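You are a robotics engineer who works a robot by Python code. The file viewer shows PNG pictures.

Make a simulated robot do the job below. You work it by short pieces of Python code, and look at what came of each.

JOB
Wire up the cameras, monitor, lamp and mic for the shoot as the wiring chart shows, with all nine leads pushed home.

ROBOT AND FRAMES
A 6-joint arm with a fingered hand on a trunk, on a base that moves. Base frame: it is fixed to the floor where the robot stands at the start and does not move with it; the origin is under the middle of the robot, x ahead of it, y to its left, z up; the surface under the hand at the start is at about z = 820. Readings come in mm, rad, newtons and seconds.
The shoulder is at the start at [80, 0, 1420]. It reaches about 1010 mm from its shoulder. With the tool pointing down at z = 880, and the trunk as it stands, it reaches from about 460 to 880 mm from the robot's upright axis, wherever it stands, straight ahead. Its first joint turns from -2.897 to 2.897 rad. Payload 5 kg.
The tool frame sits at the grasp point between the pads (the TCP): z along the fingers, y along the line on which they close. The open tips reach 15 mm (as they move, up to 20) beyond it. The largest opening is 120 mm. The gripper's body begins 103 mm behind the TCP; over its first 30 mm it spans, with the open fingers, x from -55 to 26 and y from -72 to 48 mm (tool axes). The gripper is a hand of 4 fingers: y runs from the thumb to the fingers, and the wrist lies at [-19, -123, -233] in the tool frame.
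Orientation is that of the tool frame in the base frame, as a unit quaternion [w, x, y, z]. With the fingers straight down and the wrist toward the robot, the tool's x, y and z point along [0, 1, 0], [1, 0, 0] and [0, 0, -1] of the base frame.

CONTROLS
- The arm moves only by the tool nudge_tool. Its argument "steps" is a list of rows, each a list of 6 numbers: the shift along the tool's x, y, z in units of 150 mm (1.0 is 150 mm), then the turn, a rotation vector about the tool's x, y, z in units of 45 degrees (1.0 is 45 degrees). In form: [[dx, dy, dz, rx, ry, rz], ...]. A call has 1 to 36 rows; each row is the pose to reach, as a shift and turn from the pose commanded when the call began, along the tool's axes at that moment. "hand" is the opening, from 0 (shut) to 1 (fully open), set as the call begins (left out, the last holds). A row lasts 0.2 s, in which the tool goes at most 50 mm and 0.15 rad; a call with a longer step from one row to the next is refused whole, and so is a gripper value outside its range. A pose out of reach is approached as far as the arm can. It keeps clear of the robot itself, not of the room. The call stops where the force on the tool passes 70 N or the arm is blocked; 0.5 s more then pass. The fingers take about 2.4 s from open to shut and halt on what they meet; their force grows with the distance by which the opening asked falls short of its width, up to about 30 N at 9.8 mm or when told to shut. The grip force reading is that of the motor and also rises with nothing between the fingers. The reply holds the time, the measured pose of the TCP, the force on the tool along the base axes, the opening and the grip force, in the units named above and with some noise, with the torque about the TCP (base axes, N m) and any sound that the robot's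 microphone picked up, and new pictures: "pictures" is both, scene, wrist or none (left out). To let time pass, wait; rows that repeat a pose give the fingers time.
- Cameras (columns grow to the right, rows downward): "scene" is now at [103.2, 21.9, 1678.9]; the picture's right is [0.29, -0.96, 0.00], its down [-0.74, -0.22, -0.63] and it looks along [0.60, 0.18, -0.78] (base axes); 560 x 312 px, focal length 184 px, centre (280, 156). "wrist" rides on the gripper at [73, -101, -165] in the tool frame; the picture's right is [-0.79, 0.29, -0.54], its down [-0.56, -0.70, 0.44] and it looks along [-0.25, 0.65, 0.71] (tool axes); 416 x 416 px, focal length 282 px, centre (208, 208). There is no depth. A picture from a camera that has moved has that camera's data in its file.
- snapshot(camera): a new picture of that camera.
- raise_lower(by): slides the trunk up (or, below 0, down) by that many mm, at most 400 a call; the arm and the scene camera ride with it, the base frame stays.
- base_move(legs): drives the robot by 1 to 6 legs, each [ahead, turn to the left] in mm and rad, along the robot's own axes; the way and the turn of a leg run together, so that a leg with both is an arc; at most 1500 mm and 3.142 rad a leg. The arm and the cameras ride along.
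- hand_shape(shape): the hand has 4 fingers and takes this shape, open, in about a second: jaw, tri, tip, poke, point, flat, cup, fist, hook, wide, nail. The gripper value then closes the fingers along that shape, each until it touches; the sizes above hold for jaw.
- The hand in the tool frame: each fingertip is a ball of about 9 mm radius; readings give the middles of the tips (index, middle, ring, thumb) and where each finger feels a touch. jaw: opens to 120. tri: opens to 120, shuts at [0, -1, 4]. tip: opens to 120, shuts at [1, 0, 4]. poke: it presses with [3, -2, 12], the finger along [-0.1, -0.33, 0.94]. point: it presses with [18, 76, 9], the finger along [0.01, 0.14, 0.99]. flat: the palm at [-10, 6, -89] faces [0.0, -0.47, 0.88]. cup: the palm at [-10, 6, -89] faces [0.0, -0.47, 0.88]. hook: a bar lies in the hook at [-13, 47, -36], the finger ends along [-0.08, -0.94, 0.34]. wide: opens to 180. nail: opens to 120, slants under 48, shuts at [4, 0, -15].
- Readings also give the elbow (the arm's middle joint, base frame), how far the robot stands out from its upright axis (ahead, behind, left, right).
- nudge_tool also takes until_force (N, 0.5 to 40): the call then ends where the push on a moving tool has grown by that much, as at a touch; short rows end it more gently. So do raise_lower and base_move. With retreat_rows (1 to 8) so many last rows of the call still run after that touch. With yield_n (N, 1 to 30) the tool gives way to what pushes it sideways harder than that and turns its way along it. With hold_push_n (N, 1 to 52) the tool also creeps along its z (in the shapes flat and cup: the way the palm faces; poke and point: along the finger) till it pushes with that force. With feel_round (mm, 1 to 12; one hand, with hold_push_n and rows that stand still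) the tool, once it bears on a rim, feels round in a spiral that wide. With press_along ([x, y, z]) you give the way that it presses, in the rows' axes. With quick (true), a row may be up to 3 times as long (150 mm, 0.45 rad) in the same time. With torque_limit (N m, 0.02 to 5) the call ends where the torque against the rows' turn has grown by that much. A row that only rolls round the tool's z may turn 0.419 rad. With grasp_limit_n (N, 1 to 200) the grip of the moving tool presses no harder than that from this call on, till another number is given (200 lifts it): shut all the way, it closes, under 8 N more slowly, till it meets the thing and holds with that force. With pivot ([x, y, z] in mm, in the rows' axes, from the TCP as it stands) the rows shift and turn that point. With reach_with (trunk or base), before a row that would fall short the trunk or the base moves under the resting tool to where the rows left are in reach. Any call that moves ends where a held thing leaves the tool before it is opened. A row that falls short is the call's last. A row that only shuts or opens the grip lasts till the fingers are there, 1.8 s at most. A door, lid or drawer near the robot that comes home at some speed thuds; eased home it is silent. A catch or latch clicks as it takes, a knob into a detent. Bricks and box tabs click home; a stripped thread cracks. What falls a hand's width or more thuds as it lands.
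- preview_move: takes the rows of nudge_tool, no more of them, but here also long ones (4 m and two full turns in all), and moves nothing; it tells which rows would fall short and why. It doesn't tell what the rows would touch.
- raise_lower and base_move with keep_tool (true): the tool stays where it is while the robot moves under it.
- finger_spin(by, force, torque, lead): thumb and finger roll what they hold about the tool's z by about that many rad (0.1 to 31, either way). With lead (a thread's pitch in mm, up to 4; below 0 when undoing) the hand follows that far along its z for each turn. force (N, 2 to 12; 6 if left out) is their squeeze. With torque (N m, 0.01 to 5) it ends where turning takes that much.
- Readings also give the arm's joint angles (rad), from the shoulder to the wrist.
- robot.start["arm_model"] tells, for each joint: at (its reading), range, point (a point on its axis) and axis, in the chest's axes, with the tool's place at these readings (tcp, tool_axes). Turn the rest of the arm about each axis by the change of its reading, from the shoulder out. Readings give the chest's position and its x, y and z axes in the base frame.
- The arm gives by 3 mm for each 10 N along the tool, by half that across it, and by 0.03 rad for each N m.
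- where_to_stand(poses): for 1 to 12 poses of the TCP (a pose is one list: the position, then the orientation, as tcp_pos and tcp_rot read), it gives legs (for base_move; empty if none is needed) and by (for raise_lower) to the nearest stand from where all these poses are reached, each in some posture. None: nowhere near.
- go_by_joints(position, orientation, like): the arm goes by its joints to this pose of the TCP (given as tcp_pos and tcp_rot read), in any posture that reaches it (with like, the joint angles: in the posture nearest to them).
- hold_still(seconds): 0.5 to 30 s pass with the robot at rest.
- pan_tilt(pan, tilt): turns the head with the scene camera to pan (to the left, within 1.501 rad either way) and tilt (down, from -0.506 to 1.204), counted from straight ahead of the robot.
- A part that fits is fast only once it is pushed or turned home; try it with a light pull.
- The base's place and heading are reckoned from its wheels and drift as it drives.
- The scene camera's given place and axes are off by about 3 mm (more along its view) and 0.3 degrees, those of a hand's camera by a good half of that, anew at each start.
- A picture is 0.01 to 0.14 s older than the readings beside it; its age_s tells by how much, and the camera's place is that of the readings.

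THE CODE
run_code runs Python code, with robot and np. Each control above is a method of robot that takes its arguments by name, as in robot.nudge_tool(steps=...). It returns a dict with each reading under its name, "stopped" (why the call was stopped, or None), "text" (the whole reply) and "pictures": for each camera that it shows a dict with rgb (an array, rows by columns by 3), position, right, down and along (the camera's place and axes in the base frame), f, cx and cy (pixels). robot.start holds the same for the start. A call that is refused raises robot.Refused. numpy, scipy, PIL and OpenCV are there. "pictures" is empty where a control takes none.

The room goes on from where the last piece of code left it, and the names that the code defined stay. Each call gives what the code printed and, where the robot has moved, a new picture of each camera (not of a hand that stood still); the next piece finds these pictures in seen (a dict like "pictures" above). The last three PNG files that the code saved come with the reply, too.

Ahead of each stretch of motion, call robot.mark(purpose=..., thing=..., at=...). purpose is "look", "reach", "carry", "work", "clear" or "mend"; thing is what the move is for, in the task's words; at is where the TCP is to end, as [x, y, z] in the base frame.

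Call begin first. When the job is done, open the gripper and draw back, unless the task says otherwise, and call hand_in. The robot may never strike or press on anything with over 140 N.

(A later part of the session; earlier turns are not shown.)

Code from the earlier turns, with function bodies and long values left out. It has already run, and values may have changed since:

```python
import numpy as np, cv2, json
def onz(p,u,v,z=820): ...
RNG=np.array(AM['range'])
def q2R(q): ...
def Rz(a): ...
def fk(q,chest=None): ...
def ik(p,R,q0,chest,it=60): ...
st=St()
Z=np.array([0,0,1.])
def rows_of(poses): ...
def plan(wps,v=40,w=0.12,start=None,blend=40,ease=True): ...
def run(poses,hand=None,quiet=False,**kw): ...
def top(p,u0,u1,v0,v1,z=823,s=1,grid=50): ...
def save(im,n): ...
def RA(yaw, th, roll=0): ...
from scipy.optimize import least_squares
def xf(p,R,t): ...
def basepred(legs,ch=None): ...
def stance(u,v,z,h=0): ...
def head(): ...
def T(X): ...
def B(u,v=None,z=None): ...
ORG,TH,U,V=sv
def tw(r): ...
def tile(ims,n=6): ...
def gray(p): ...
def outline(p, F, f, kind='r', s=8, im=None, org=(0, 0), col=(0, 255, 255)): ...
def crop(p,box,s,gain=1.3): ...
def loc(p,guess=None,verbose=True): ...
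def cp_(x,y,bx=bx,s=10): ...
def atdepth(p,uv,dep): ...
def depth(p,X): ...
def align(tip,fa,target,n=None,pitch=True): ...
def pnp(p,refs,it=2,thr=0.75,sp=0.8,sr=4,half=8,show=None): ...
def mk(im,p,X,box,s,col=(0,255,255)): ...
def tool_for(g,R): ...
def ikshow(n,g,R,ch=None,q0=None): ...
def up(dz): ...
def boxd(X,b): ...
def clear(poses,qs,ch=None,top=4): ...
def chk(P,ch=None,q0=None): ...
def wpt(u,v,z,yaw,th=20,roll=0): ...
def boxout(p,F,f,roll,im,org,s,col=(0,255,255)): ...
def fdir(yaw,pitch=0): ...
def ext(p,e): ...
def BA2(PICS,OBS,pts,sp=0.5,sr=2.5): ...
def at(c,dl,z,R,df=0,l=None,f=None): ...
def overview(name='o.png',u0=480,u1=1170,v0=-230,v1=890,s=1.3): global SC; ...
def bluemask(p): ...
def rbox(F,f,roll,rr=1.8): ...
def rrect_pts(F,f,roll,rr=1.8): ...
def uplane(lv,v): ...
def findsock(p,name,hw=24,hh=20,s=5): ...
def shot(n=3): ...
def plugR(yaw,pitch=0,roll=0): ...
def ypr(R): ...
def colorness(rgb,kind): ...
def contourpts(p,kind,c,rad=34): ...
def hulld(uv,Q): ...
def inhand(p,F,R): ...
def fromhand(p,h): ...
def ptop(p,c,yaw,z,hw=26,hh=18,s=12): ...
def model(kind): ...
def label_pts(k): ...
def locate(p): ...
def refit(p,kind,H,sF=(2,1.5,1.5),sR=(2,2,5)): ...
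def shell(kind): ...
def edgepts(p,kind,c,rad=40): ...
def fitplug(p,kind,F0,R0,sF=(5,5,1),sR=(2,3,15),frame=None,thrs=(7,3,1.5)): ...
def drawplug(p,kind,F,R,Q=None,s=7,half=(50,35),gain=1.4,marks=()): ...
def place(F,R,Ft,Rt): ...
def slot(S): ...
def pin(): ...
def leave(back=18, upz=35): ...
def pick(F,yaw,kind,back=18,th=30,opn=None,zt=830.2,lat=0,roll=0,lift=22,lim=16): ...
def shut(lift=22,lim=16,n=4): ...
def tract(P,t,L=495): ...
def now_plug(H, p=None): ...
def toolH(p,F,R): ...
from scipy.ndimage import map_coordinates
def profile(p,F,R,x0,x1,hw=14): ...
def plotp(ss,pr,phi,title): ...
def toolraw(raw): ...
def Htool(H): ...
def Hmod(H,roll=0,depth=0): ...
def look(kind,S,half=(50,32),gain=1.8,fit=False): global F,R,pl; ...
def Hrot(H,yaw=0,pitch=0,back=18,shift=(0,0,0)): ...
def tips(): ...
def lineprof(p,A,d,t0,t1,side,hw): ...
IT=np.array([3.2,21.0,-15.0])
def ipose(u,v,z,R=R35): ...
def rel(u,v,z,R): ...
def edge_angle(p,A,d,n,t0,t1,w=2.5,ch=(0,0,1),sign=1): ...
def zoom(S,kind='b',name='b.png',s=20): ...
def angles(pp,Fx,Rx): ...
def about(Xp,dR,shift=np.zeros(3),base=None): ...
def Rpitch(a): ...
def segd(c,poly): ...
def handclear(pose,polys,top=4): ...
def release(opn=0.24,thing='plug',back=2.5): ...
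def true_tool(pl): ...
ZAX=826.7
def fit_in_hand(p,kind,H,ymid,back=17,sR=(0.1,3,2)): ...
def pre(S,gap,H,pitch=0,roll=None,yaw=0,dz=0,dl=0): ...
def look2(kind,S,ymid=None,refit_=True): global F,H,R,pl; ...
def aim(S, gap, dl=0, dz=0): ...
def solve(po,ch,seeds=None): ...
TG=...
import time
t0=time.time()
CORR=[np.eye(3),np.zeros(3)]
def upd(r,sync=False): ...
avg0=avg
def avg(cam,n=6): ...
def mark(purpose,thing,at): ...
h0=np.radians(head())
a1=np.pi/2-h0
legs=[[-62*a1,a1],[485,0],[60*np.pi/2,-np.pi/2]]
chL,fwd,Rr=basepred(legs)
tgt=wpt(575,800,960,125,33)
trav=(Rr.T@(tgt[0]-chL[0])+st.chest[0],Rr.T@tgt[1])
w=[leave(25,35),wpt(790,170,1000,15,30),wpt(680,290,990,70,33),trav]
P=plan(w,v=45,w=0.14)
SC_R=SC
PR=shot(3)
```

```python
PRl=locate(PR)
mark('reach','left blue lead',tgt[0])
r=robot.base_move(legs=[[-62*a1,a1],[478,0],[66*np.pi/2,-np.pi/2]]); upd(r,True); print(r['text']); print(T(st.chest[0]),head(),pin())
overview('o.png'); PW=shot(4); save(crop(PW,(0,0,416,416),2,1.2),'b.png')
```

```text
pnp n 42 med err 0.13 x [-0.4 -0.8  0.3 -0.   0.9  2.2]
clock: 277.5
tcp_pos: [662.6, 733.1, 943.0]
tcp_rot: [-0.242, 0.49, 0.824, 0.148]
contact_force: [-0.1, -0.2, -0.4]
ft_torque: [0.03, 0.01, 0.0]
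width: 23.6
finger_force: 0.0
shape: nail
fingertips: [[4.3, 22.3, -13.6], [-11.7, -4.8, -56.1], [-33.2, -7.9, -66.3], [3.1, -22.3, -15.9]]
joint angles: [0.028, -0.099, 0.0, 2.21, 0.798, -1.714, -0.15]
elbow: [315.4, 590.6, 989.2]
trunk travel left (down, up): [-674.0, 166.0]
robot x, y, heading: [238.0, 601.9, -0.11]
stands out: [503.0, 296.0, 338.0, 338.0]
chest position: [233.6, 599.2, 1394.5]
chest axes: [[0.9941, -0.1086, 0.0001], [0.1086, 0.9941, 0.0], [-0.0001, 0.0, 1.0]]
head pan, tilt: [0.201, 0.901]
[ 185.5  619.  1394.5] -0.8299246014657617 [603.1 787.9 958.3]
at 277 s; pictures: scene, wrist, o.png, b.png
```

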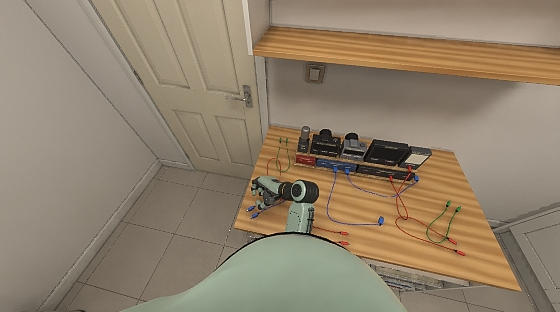

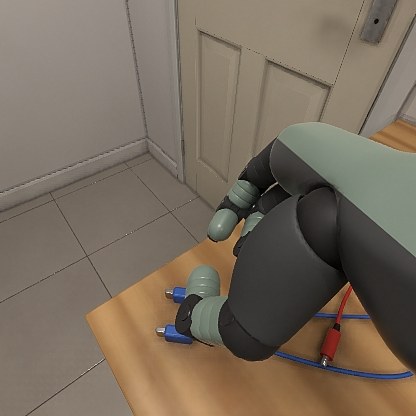

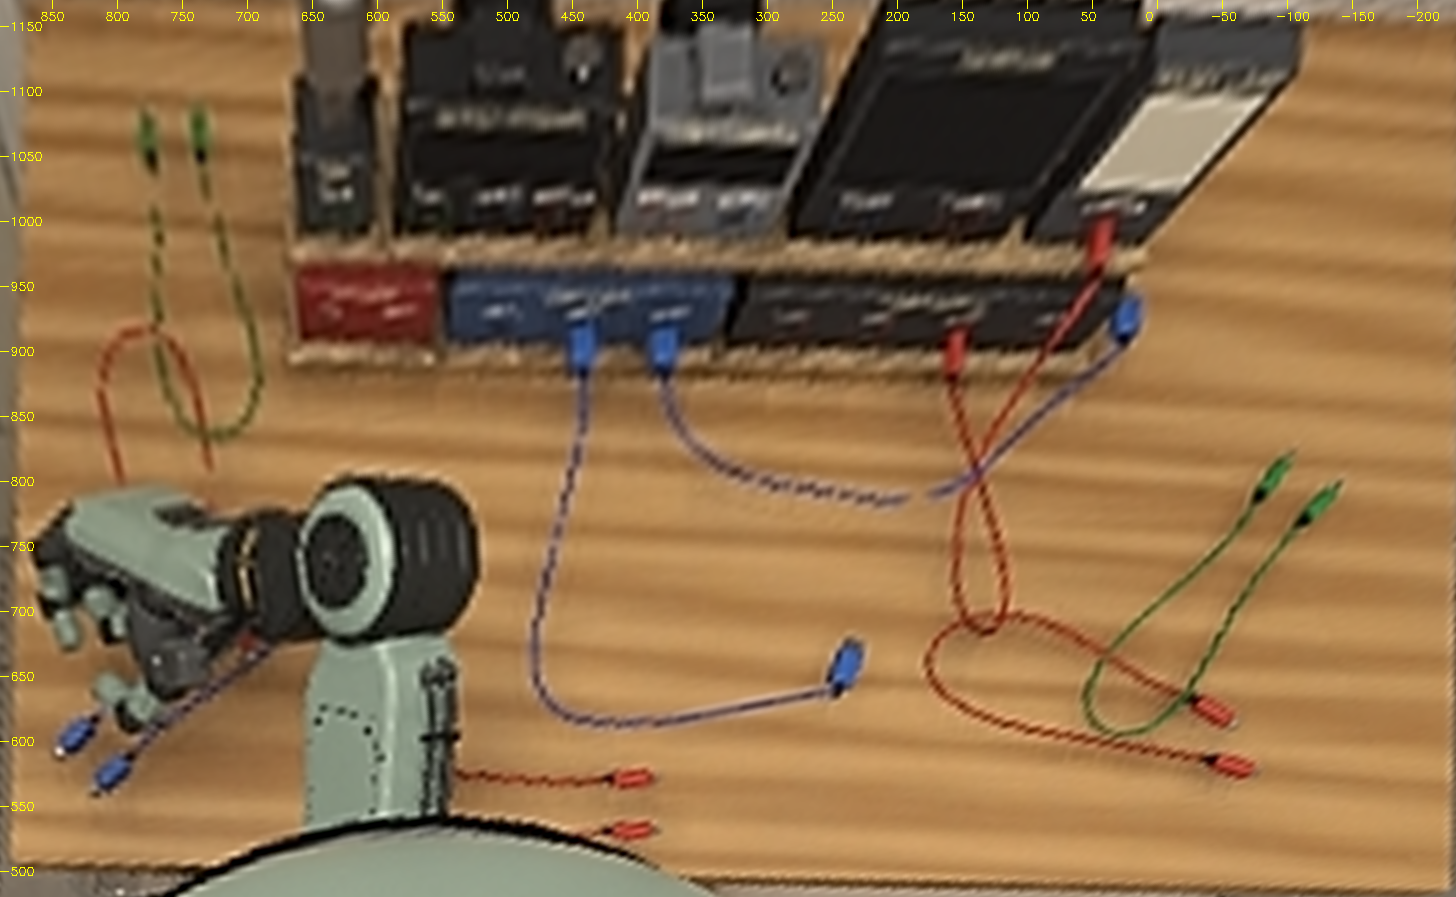

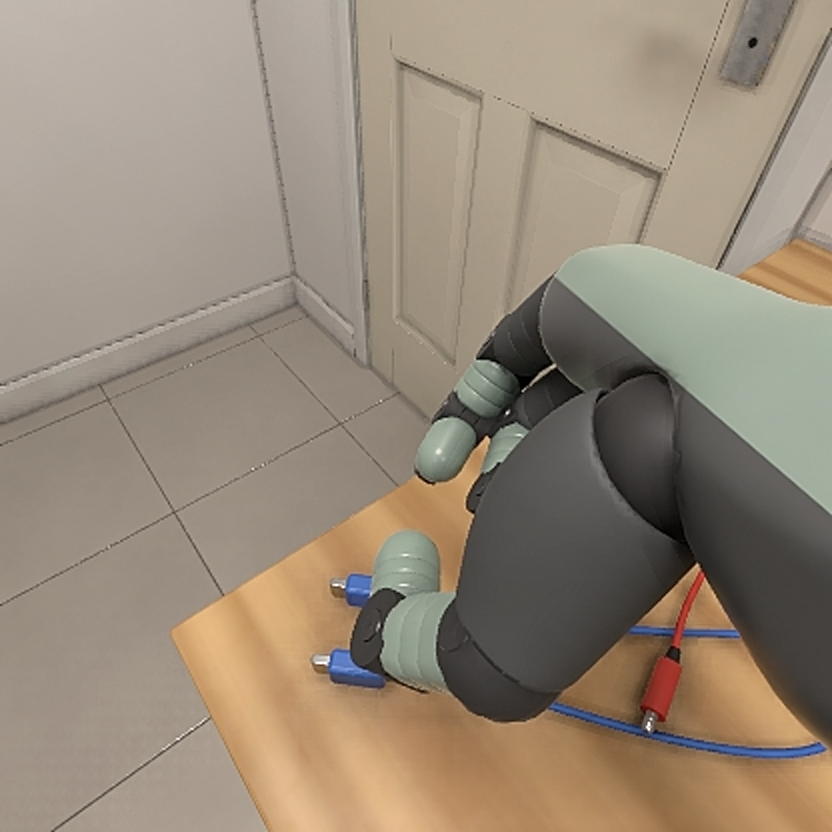

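```python
def regtop(pa_,pb_,boxes,guess=(0,0,0)):
    # rigid motion (in T) that takes picture b's table onto picture a's
    def im(p): 
        x=top(p,440,1170,-280,940,z=821,s=0.5,grid=0).astype(np.float32); g=(x[...,0]-x[...,2])/(x.sum(2)+20)*300+(x[...,0]-x[...,1])/(x.sum(2)+20)*300+x.mean(2)*0.3
        return cv2.GaussianBlur(g,(0,0),1.5)-cv2.GaussianBlur(g,(0,0),10)
    A,Bm=im(pa_),im(pb_); pts=np.vstack([np.array(np.meshgrid(np.arange(u0,u1,3.),np.arange(v0,v1,3.))).reshape(2,-1).T for u0,u1,v0,v1 in boxes])
    def smp(I,X): return map_coordinates(I,[(1170-X[:,0])*.5-.5,(940-X[:,1])*.5-.5],order=1,mode='nearest')
    a=smp(A,pts); c=np.array([800,400.])
    def inv(x): return (pts-c-x[:2])@Rz(x[2])[:2,:2]+c
    best=min(([du,dv,t] for du in range(-30,31,6) for dv in range(-30,31,6) for t in (-2,-1,0,1,2)),key=lambda x:np.abs(smp(Bm,inv(np.array(x,float)))-a).mean())
    s=least_squares(lambda x:smp(Bm,inv(x))-a,np.array(best,float),loss='soft_l1',f_scale=2,x_scale=[1,1,.1]); x=s.x; print('reg',best,x.round(2),np.corrcoef(a,smp(Bm,inv(x)))[0,1].round(2))
    Rr=Rz(x[2]); cb=B(800,400,0); return Rr,cb+x[0]*U+x[1]*V-Rr@cb
def addcorr(Rr,t):
    CORR[0],CORR[1]=Rr@CORR[0],Rr@CORR[1]+t
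    st.cp=Rr@st.cp+t; st.cR=Rr@st.cR; upd(st.r)
Rr,t=regtop(SC_R,SC,[(560,860,-250,-20),(470,620,380,490),(620,860,380,510),(800,1090,760,910),(470,610,790,910),(800,920,690,800),(880,1150,-250,-130)])
addcorr(Rr,t); print(T(st.chest[0]),head(),pin())
overview('o.png'); PW=shot(4)
for nm,uv in (('corner',(86,316)),('r2',(331,342)),('b2',(176,334))): print(nm,T(onz(PW,*uv,z=821 if nm=='corner' else 828)).round(1))
print('r2 earlier',T(onz(PRl,92,129,z=828)).round(1),'b2',T(onz(PRl,9,125,z=830)).round(1),'b1',T(onz(PRl,20,114,z=830)).round(1))
```

```text
reg [-6, 12, 1] [-7.3 13.9  1. ] 0.8
[ 174.5  622.3 1394.5] 0.15760418179737262 [589.2 798.3 958.3]
corner [496.4 885.9 821. ]
r2 [674.2 710.8 828. ]
b2 [559.1 810.7 828. ]
r2 earlier [667.6 706.1 828. ] b2 [555.5 811.1 830. ] b1 [583.8 839.8 830. ]
at 277 s; pictures: o.png
```

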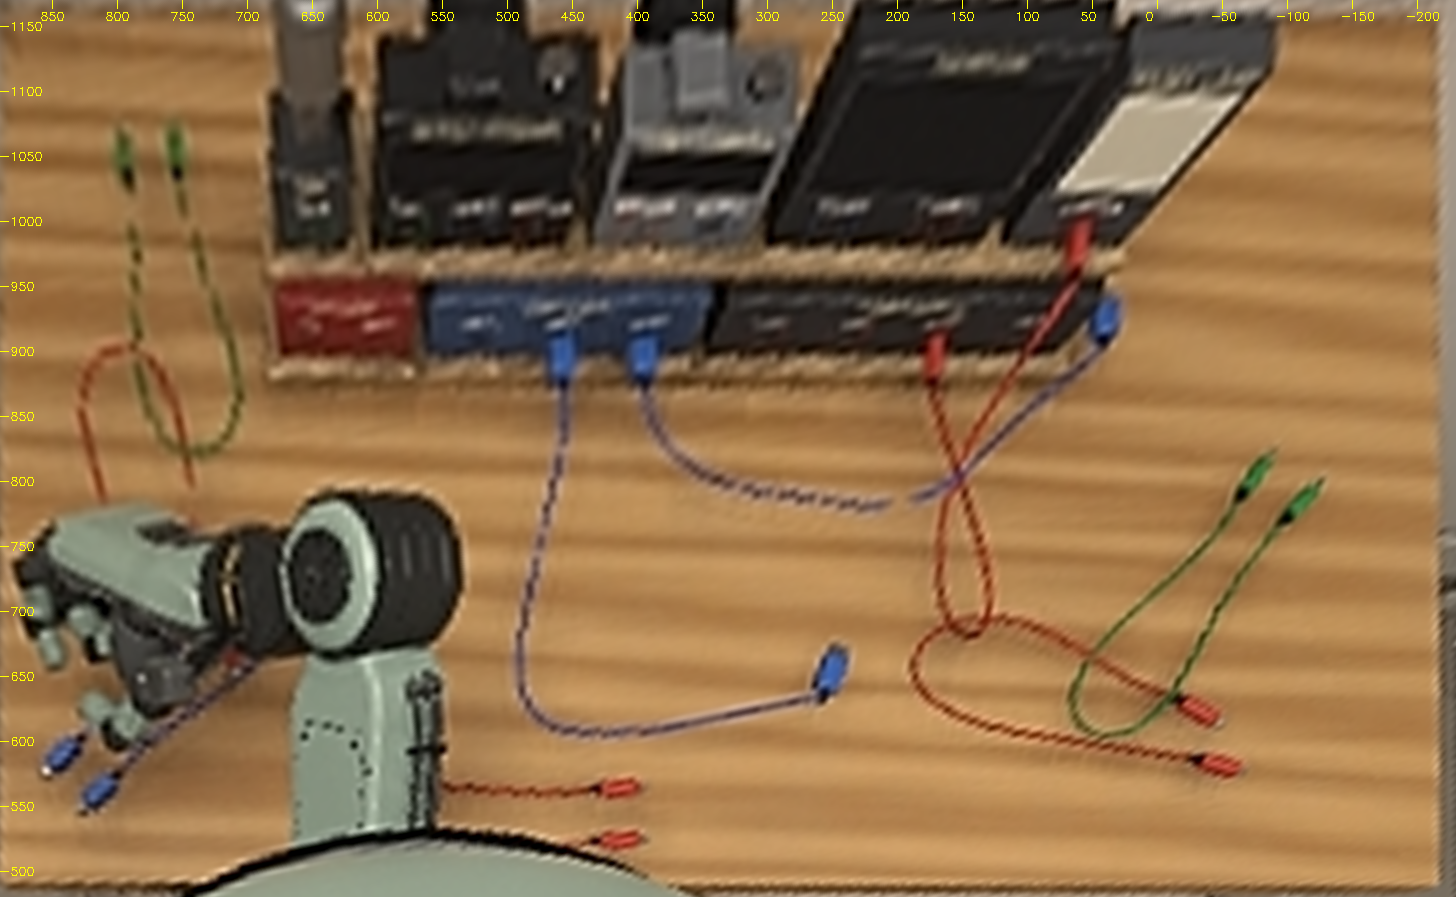

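```python
F,R,Q,e=fitplug(PW,'b',B(550,820,830.5),plugR(132,0,90),sF=(8,0.05,8),sR=(0.5,12,0.5),thrs=(12,7,3,1.5)); print(T(F),ypr(R),e,len(Q))
im0=drawplug(PW,'b',F,R,Q,s=7)
yw=ypr(R)[0]; c=F-13*fdir(yw); Rb=RA(yw,33); OFF=np.zeros(3)
def ipos(c,yw,lat,z,R,fw=0):
    f=fdir(yw); g=c+lat*np.cross(Z,f)+fw*f; g[2]=z; return (g-R@IT+OFF,R)
P=plan([ipos(c,yw,-8,866,Rb)],v=35); chk(P); mark('reach','left blue lead',P[-1][0])
r=run(P,hand=0.2); print(tips())
p=shot(3); F,R,Q,e=fitplug(p,'b',F,R,sF=(5,0.05,5),sR=(0.5,6,0.5),thrs=(12,7,3,1.5)); print(T(F),ypr(R),e,len(Q))
save(tile([im0,drawplug(p,'b',F,R,Q,s=7)],2),'a.png')
```

```text
[551.7 816.9 830.5] [132.5  -0.   90. ] 0.5468556794614806 38
n 5 worst 0.0 qend [0.03, -0.19, 0.0, 2.02, 0.82, -1.62, -0.44] maxstep 0.08
clear [('ring', 'table', 36, 4), ('ringp', 'table', 39, 4), ('thk', 'table', 43, 4), ('dip', 'table', 46, 4)]
clock: 278.8 | tcp_pos: [624.7, 737.8, 852.0] | contact_force: [-0.3, 0.4, 0.3] | ft_torque: [0.0, -0.02, 0.04] | width: 23.6 | finger_force: 0.1 | joint angles: [0.028, -0.199, 0.0, 2.026, 0.817, -1.611, -0.436] | joints allow a turn about the tool's z of: [1.396, -0.873]
[[566.8, 815.7, 865.8], [571.2, 770.5, 892.8], [584.7, 750.9, 889.8], [535.3, 784.1, 867.0]]
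[550.6 818.7 830.5] [133.3   0.   90. ] 0.4046475704860957 72
at 279 s; pictures: scene, wrist, a.png
```

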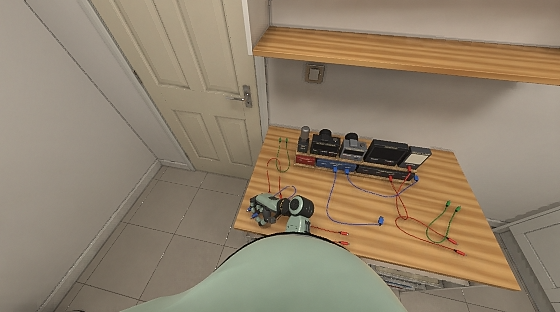

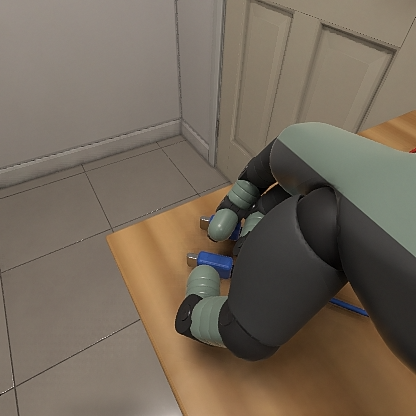

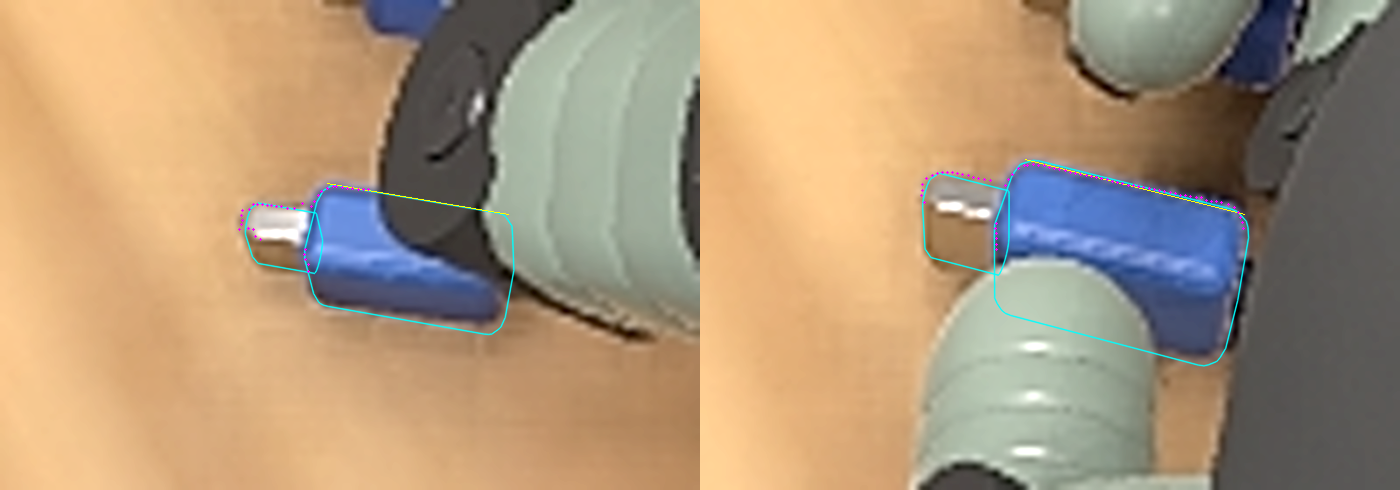

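```python
yw=133.; c=F-14*fdir(yw); Rb=RA(yw,33); tp,tR=true_tool(p); OFF=st.cp-tp; print(OFF)
path=[(-3.5,857),(-2.5,851),(-2.5,848),(2,848.3),(7,848.3),(12,847.3),(15,845),(15.5,842),(15,841.5),(9,844),(2,844.5)]
mark('work','left blue lead, lay its plug flat',ipos(c,yw,2,844.5,Rb)[0])
r=run([ipos(c,yw,a,z,Rb) for a,z in path],until_force=8); print(tips(),tw(r))
p=shot(3); l2=np.cross(Z,fdir(yw)); F0=F+14*l2; F0[2]=ZAX
F,R,Q,e=fitplug(p,'b',F0,plugR(yw),sF=(6,6,0.05),sR=(0.3,0.3,12),thrs=(12,7,3,1.5)); print(T(F),ypr(R),e,len(Q),(F-F0)@l2)
save(drawplug(p,'b',F,R,Q,s=7,half=(60,55)),'a.png')
```

```text
[ 1.  -0.9 -0.1]
STOPPED stopped in row 10: the force on the tool changed by as much as was asked; the commanded pose now lies on the row's line, as far along as the tool got
clock: 281.5 | tcp_pos: [606.7, 724.9, 831.2] | contact_force: [-0.3, -0.1, 6.4] | ft_torque: [0.09, -0.19, -0.01] | width: 24.5 | finger_force: 0.1 | touch: [[-1.6, 26.6, -11.1], -, -, -] | joint angles: [0.091, -0.237, 0.0, 1.993, 0.84, -1.609, -0.546] | joints allow a turn about the tool's z of: [0.349, -0.873] | stopped in row 10: the force on the tool changed by as much as was asked; the commanded pose now lies on the row's line, as far along as the tool got
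[[550.1, 799.0, 846.1], [555.0, 755.6, 871.8], [568.8, 736.3, 868.6], [519.0, 769.0, 845.9]] [[555.7, 801.4, 840.0], None, None, None]
[550.4 821.5 826.7] [136.5   0.1  -0. ] 0.6835800901693005 41 -15.727589755685903
at 282 s; pictures: scene, wrist, a.png
```

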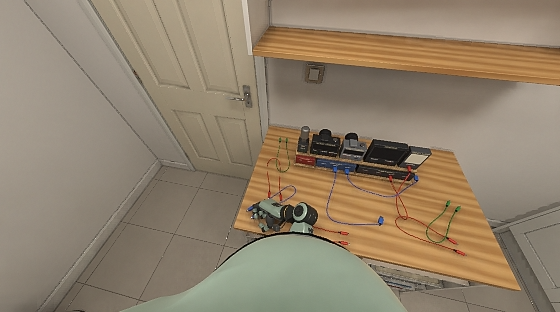

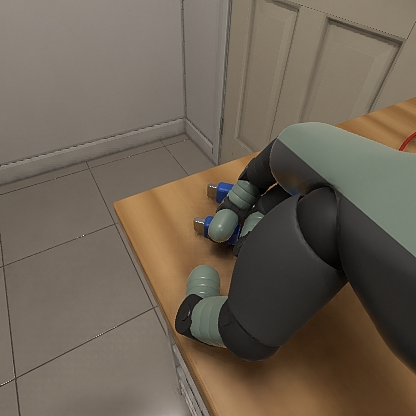

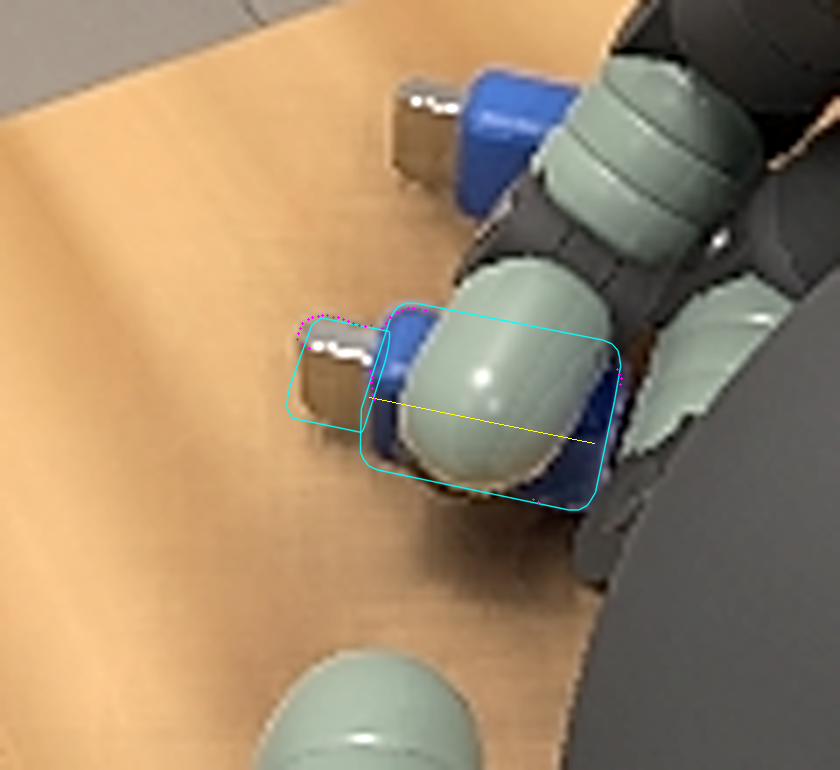

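```python
F2,R2,Q,e=fitplug(p,'b',B(549,817,830.5),plugR(yw,0,90),sF=(5,0.05,5),sR=(0.5,6,0.5),thrs=(9,5,3,1.5)); print(T(F2),ypr(R2),e,len(Q),(F2-c)@l2)
c=F2-14*fdir(yw); tp,tR=true_tool(p); OFF=st.cp-tp; print(OFF)
mark('mend','left blue lead, lay its plug flat',ipos(c,yw,14,842,Rb)[0])
r=run([ipos(c,yw,a,z,Rb) for a,z in ((11,853),(2,854),(-1.5,852.5))],quiet=True)
r=run([ipos(c,yw,-1.5,z,Rb) for z in (850.5,848.5,846.5,844.5)],until_force=2); print(tips(),tw(r))
p=shot(2); save(crop(p,(160,160,280,280),6,1.3),'a.png')
```

```text
[549.2 818.6 830.5] [130.    0.1  90. ] 0.5118803016248914 39 1.1380459477914644
[0.8 0.1 0.2]
STOPPED stopped in row 3: the force on the tool changed by as much as was asked; the commanded pose now lies on the row's line, as far along as the tool got
clock: 283.7 | tcp_pos: [618.8, 733.2, 832.8] | contact_force: [0.3, 0.2, 1.3] | ft_torque: [0.02, -0.02, -0.02] | width: 23.5 | finger_force: 0.0 | touch: [[-1.1, 25.6, -7.7], -, -, -] | joint angles: [0.04, -0.202, 0.0, 1.977, 0.815, -1.602, -0.485] | joints allow a turn about the tool's z of: [1.571, -1.047] | stopped in row 3: the force on the tool changed by as much as was asked; the commanded pose now lies on the row's line, as far along as the tool got
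[[560.6, 809.0, 847.6], [566.9, 766.0, 873.6], [580.7, 746.6, 870.5], [530.4, 778.9, 848.2]] [[564.7, 812.1, 838.3], None, None, None]
at 284 s; pictures: scene, wrist, a.png
```

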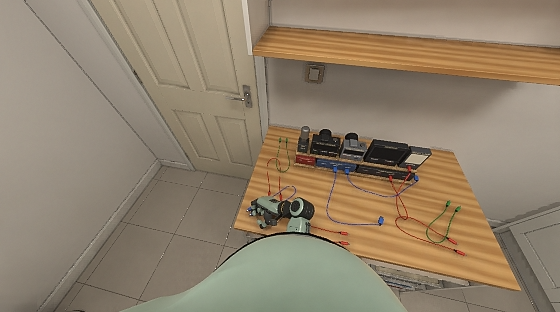

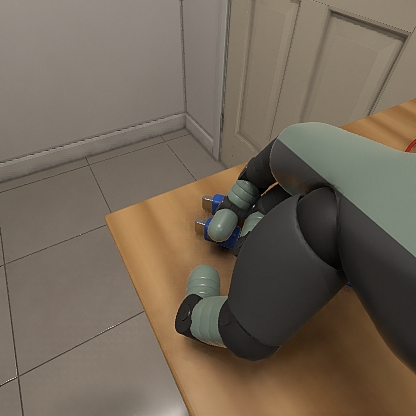

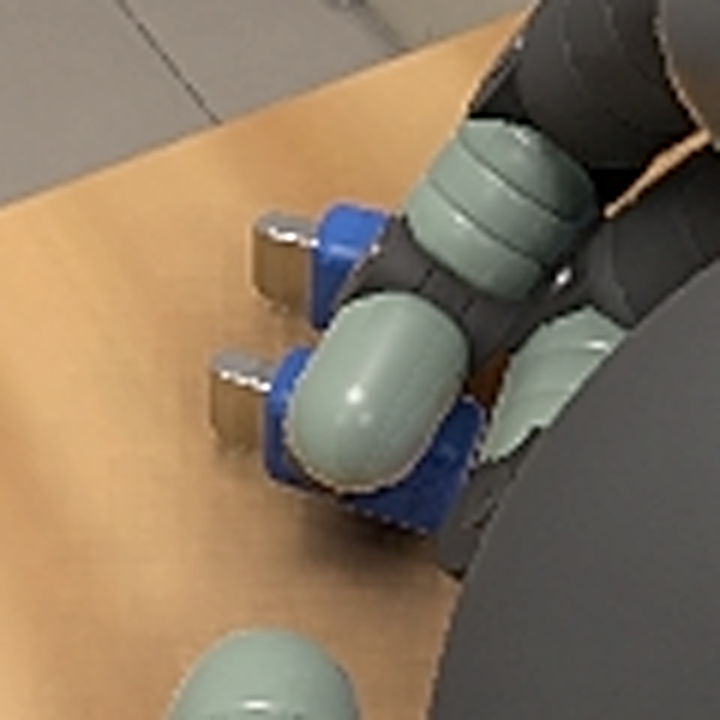

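```python
r=run([(st.cp+5*Z,st.cR),(st.cp+10*Z-5*l2,st.cR)],quiet=True); print(tips())
p=shot(3); F0=F2-9*l2
F2,R2,Q,e=fitplug(p,'b',F0,plugR(yw-4,0,90),sF=(5,0.05,6),sR=(3,8,0.5),thrs=(9,5,3,1.5)); print(T(F2),ypr(R2),e,len(Q),(F2-c)@l2)
save(drawplug(p,'b',F2,R2,Q,s=8,half=(50,45)),'a.png')
```

```text
[[566.1, 813.7, 857.5], [571.4, 769.3, 884.3], [585.2, 750.0, 881.2], [535.0, 782.2, 858.8]]
[561.9 828.8 830.5] [127.5  -0.   91. ] 0.3906870041608812 40 -16.233853724355853
at 284 s; pictures: scene, wrist, a.png
```

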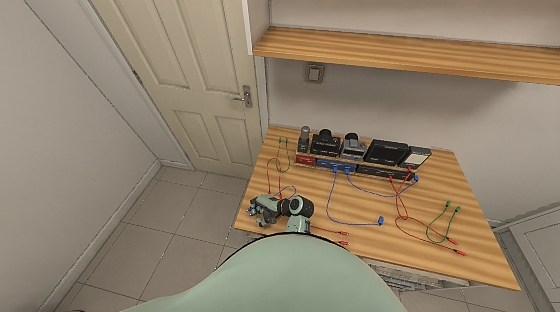

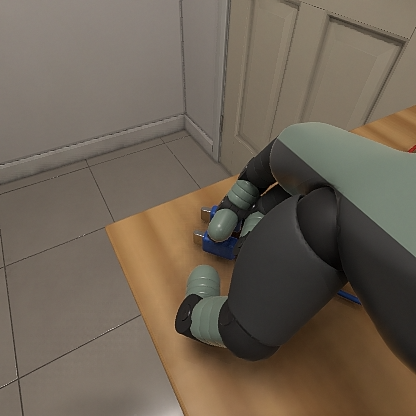

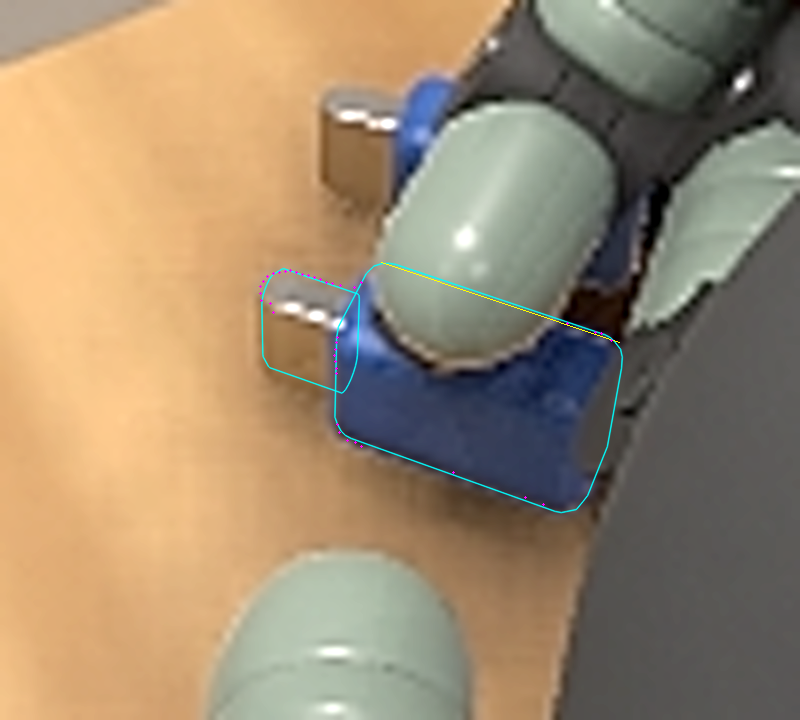

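```python
yw=129.; l2=np.cross(Z,fdir(yw)); c=F2-14*fdir(yw); Rb=RA(yw,33); tp,tR=true_tool(p); OFF=st.cp-tp; print(OFF)
IT=np.array([4.0,22.0,-14.0])
r=run([ipos(c,yw,-3,855,Rb),ipos(c,yw,-3,852.5,Rb)],quiet=True)
r=run([ipos(c,yw,-3,z,Rb) for z in (850.5,848.5,846.5,844.5)],until_force=2); print(tips(),tw(r))
c0=st.cp.copy(); R0=st.cR.copy()
if r['stopped']:
    r=run([(c0+a*l2+z*Z,R0) for a,z in ((1,-1.2),(4,-1.2),(8,-1.2),(12,-1.3),(15,-2),(17.5,-3.5),(18.5,-5.5),(18.5,-7))],until_force=12); print(tips(),tw(r))
p=shot(2); save(crop(p,(150,160,280,290),6,1.3),'a.png')
```

```text
[ 0.8 -0.5 -0.8]
STOPPED stopped in row 4: the force on the tool changed by as much as was asked; the commanded pose now lies on the row's line, as far along as the tool got
clock: 286.4 | tcp_pos: [631.8, 742.5, 833.4] | contact_force: [0.0, -0.2, 1.2] | ft_torque: [-0.01, -0.02, -0.04] | width: 23.6 | finger_force: 0.1 | touch: [[-2.3, 15.3, -6.9], -, -, -] | joint angles: [0.01, -0.213, 0.0, 1.988, 0.803, -1.52, -0.429] | joints allow a turn about the tool's z of: [1.571, -1.047] | stopped in row 4: the force on the tool changed by as much as was asked; the commanded pose now lies on the row's line, as far along as the tool got
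[[574.8, 818.7, 848.4], [576.0, 774.7, 874.2], [588.5, 754.5, 871.1], [540.8, 790.3, 848.4]] [[569.8, 814.3, 838.0], None, None, None]
STOPPED stopped in row 8: the force on the tool changed by as much as was asked; the commanded pose now lies on the row's line, as far along as the tool got
clock: 288.8 | tcp_pos: [618.1, 731.7, 834.8] | contact_force: [-0.1, -1.6, 4.7] | ft_torque: [0.05, -0.12, -0.03] | width: 22.4 | finger_force: 0.1 | touch: [[-2.9, 25.1, -6.9], -, -, -] | joint angles: [0.059, -0.248, 0.0, 2.012, 0.82, -1.541, -0.476] | joints allow a turn about the tool's z of: [0.349, -1.047] | stopped in row 8: the force on the tool changed by as much as was asked; the commanded pose now lies on the row's line, as far along as the tool got
[[561.0, 807.2, 849.6], [563.1, 762.2, 875.6], [575.6, 742.0, 872.5], [528.2, 777.9, 849.5]] [[565.2, 807.8, 839.4], None, None, None]
at 289 s; pictures: scene, wrist, a.png
```

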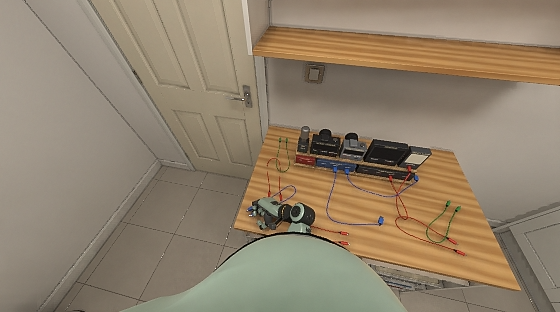

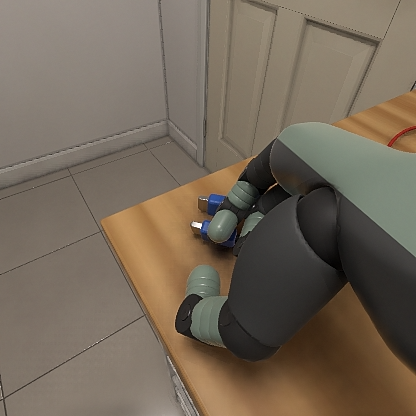

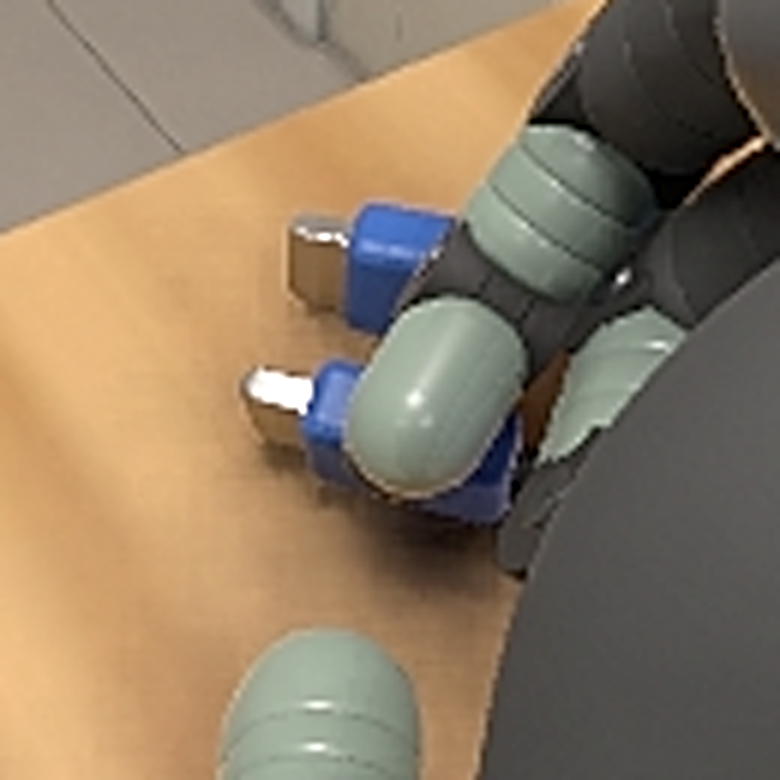

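```python
OFF=np.zeros(3); upd(st.r,True); c0=st.cp.copy(); R0=st.cR.copy()
r=run([(c0+5*Z,R0),(c0+7*Z-8*l2,R0),(c0+6*Z-21*l2,R0)],quiet=True); print(tips())
p=shot(3)
F2,R2,Q,e=fitplug(p,'b',B(557,819.3,830.5),plugR(yw+2,0,90),sF=(5,0.05,6),sR=(3,8,0.5),thrs=(9,5,3,1.5)); print(T(F2),ypr(R2),e,len(Q),(F2-c)@l2)
save(drawplug(p,'b',F2,R2,Q,s=8,half=(50,45)),'a.png')
```

```text
[[576.1, 821.4, 852.9], [577.8, 776.6, 879.3], [590.2, 756.3, 876.1], [542.7, 792.4, 853.7]]
[560.1 825.6 830.5] [128.2   0.2  88. ] 0.4071102959809147 82 3.4540831011647484
at 290 s; pictures: scene, wrist, a.png
```

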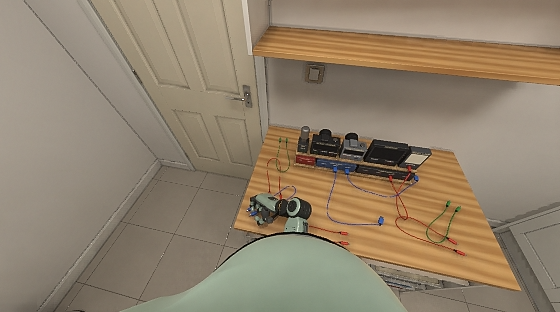

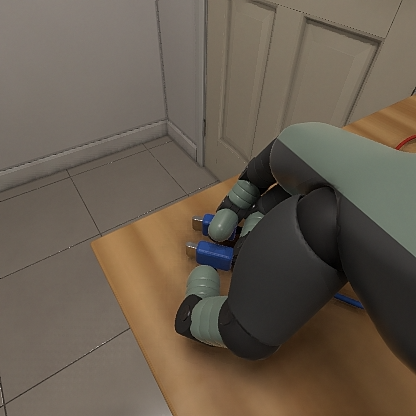

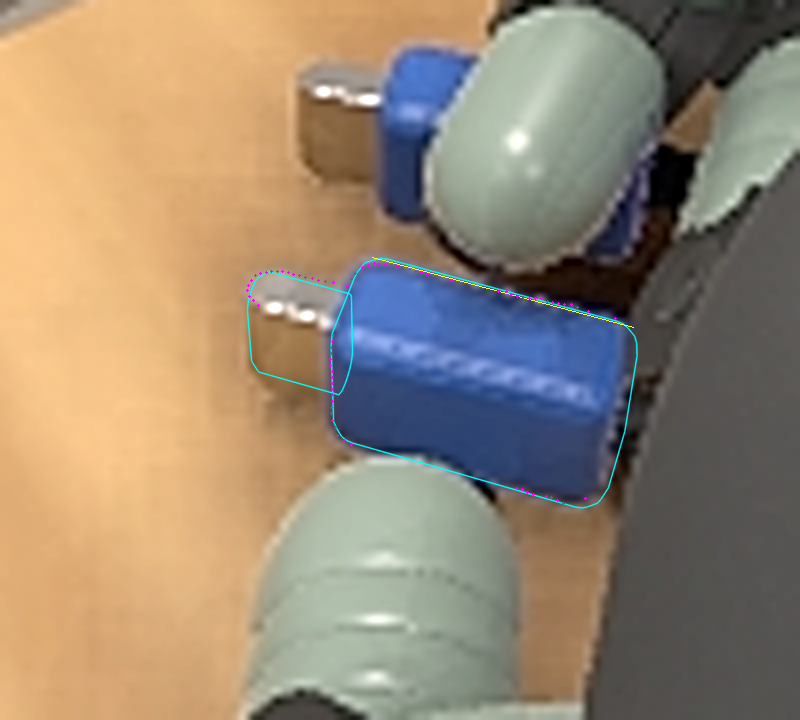

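```python
yw=128.5; l2=np.cross(Z,fdir(yw)); c=F2-12*fdir(yw); Rb=RA(yw,33); tp,tR=true_tool(p); OFF=st.cp-tp; print(OFF)
r=run([ipos(c,yw,-13.5,z,Rb) for z in (851,848,846,845.5)],until_force=3); print(tips(),tw(r))
c0=st.cp.copy(); R0=st.cR.copy()
r=run([(c0+a*l2+z*Z,R0) for a,z in ((3,0),(7,0),(11,0),(15,-0.3),(19,-1),(23,-2),(26,-3))],until_force=8); print(tips(),tw(r))
p=shot(2); save(crop(p,(150,160,280,290),6,1.3),'a.png')
```

```text
[ 3.5 -0.6  3.5]
clock: 290.8 | tcp_pos: [637.7, 748.0, 832.8] | contact_force: [0.3, 1.0, -0.6] | ft_torque: [-0.05, 0.01, 0.03] | width: 24.9 | finger_force: 0.1 | joint angles: [-0.009, -0.197, 0.0, 1.969, 0.794, -1.51, -0.394] | joints allow a turn about the tool's z of: [1.571, -1.222]
[[579.7, 825.3, 846.7], [581.5, 780.5, 873.2], [593.7, 760.1, 869.8], [546.1, 796.5, 848.0]] []
clock: 292.6 | tcp_pos: [614.7, 734.5, 830.5] | contact_force: [0.8, -0.3, -0.2] | ft_torque: [-0.01, 0.03, 0.0] | width: 24.9 | finger_force: 0.0 | joint angles: [0.047, -0.25, 0.0, 2.005, 0.808, -1.536, -0.445] | joints allow a turn about the tool's z of: [0.349, -1.047]
[[558.3, 809.3, 844.4], [560.1, 764.6, 870.9], [572.3, 744.2, 867.6], [524.7, 780.6, 845.7]] []
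at 293 s; pictures: scene, wrist, a.png
```

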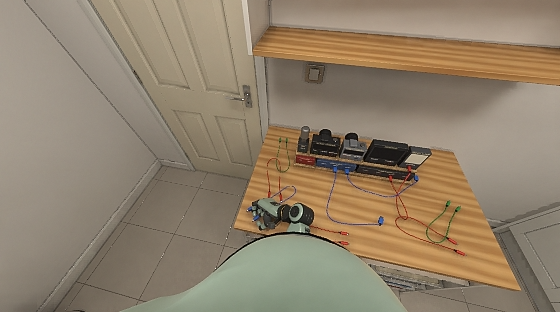

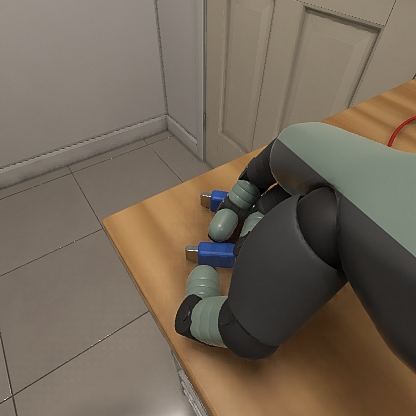

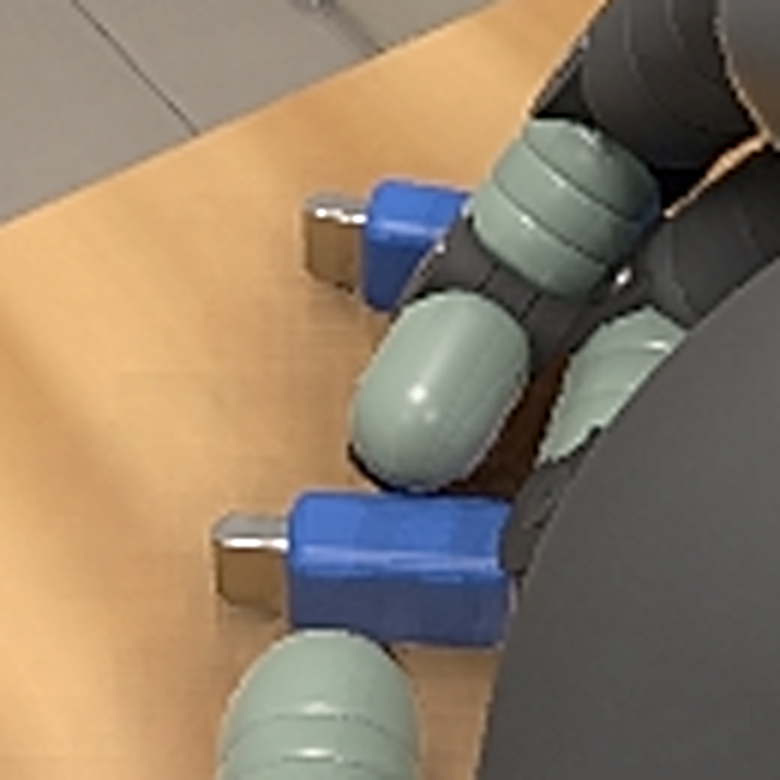

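```python
F2,R2,Q,e=fitplug(p,'b',F2+24*l2,plugR(142,0,90),sF=(6,0.05,6),sR=(3,8,0.5),thrs=(12,7,3,1.5)); print(T(F2),ypr(R2),e,len(Q))
im0=drawplug(p,'b',F2,R2,Q,s=7)
yw=ypr(R2)[0]; l2=np.cross(Z,fdir(yw)); c=F2-11*fdir(yw); Rb=RA(yw,33); tp,tR=true_tool(p); OFF=st.cp-tp; print(OFF)
mark('mend','left blue lead, lay its plug flat',ipos(c,yw,28,840,Rb)[0])
r=run([(st.cp-2*l2+4*Z,st.cR),ipos(c,yw,-11,854,Rb),ipos(c,yw,0,855,Rb),ipos(c,yw,6,853,Rb)],quiet=True)
r=run([ipos(c,yw,6,z,Rb) for z in (851,849,847,845,843.5)],until_force=2); print(tips(),tw(r))
p=shot(2); save(tile([im0,crop(p,(160,180,260,270),6,1.3)],2),'a.png')
```

```text
[539.2 807.4 830.5] [139.8  -0.   90.4] 0.5363606884311078 61
[ 4.1 -1.2  2.6]
Traceback (most recent call last):
  File "code147", line 5, in <module>
    r=run([(st.cp-2*l2+4*Z,st.cR),ipos(c,yw,-11,854,Rb),ipos(c,yw,0,855,Rb),ipos(c,yw,6,853,Rb)],quiet=True)
  File "code5", line 47, in run
    r=robot.nudge_tool(**a); upd(r)
Refused: row 2 steps farther than a row can; nothing moved
at 293 s; pictures: scene, wrist
```

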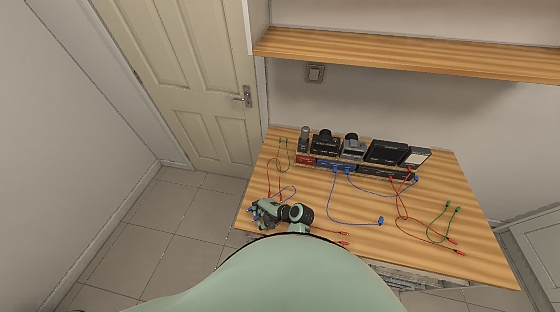

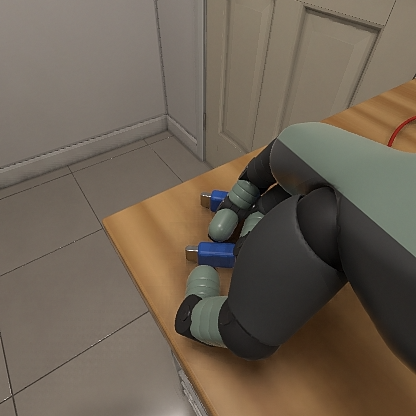

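```python
r=run([(st.cp-2*l2+4*Z,st.cR),ipos(c,yw,-11,854,RA(yw-6,33)),ipos(c,yw,0,855,Rb),ipos(c,yw,6,853,Rb)],quiet=True)
r=run([ipos(c,yw,6,z,Rb) for z in (851,849,847,845,843.5)],until_force=2); print(tips(),tw(r))
p=shot(2); save(tile([im0,crop(p,(160,180,260,270),6,1.3)],2),'a.png'); print(T(c),T(c+5.5*l2))
```

```text
STOPPED stopped in row 4: the force on the tool changed by as much as was asked; the commanded pose now lies on the row's line, as far along as the tool got
clock: 295.1 | tcp_pos: [604.5, 719.1, 834.0] | contact_force: [-0.5, 0.2, 0.1] | ft_torque: [-0.02, -0.03, -0.01] | width: 23.9 | finger_force: 0.1 | touch: [[-2.9, 25.1, -8.2], -, -, -] | joint angles: [0.091, -0.182, 0.0, 1.96, 0.845, -1.723, -0.59] | joints allow a turn about the tool's z of: [1.571, -0.698] | stopped in row 4: the force on the tool changed by as much as was asked; the commanded pose now lies on the row's line, as far along as the tool got
[[548.0, 795.1, 848.2], [557.7, 753.0, 874.5], [573.6, 735.3, 871.3], [520.0, 761.9, 849.2]] [[551.4, 797.3, 839.0], None, None, None]
[547.6 800.3 830.5] [544.1 796.1 830.5]
at 295 s; pictures: scene, wrist, a.png
```

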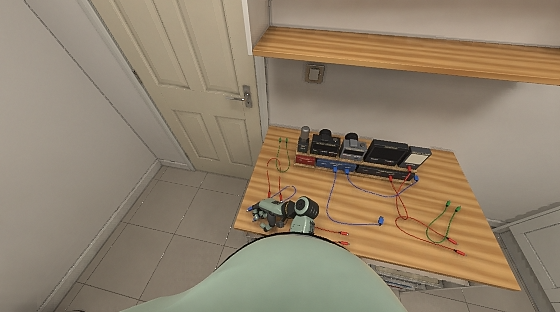

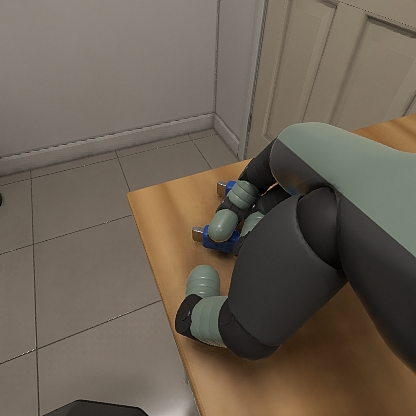

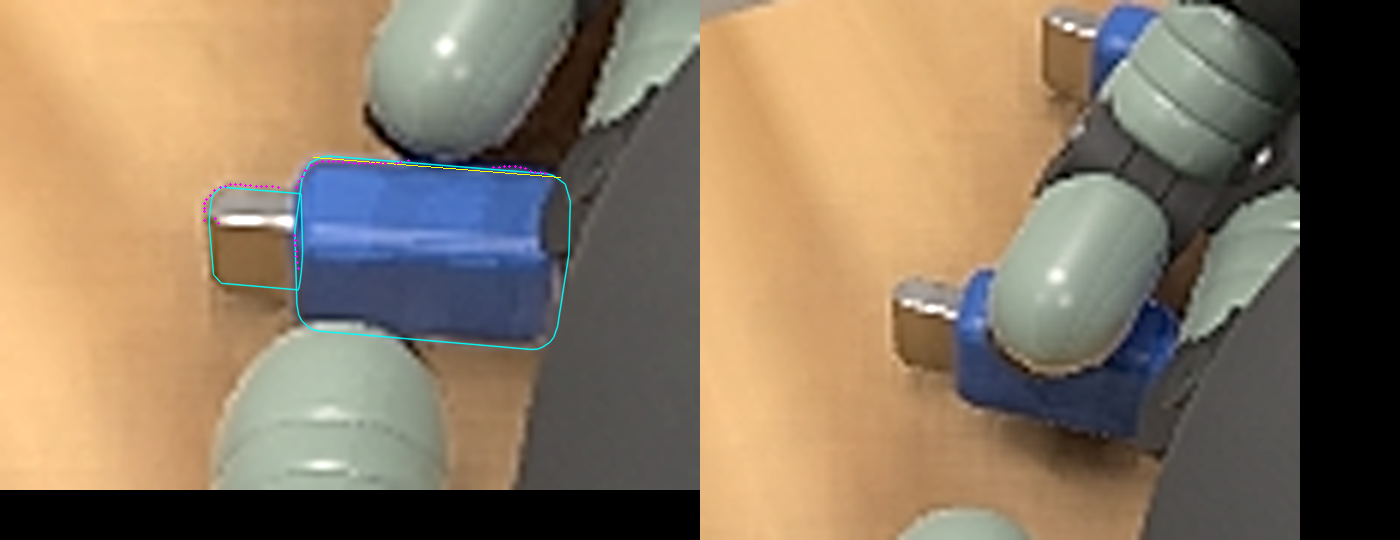

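```python
c0=st.cp.copy(); R0=st.cR.copy()
r=run([(c0+a*l2+z*Z,R0) for a,z in ((1,-1.5),(4,-2),(7,-2.3),(10,-2.8),(13,-3.3),(16,-4),(19,-5.3),(22,-7),(23,-8))],until_force=12); print(tips(),tw(r))
p=shot(2); save(crop(p,(160,180,260,270),7,1.3),'a.png')
```

```text
clock: 297.4 | tcp_pos: [587.6, 702.9, 831.0] | contact_force: [-0.6, -0.9, 6.9] | ft_torque: [0.13, -0.29, -0.04] | width: 23.9 | finger_force: 0.0 | touch: [[-1.3, 43.8, -13.9], -, -, -] | joint angles: [0.161, -0.216, 0.0, 1.976, 0.857, -1.754, -0.656] | joints allow a turn about the tool's z of: [0.349, -0.524]
[[532.8, 777.1, 845.4], [542.5, 734.8, 871.5], [558.4, 717.1, 868.3], [505.0, 743.8, 846.0]] [[549.8, 792.4, 842.0], None, None, None]
at 297 s; pictures: scene, wrist, a.png
```

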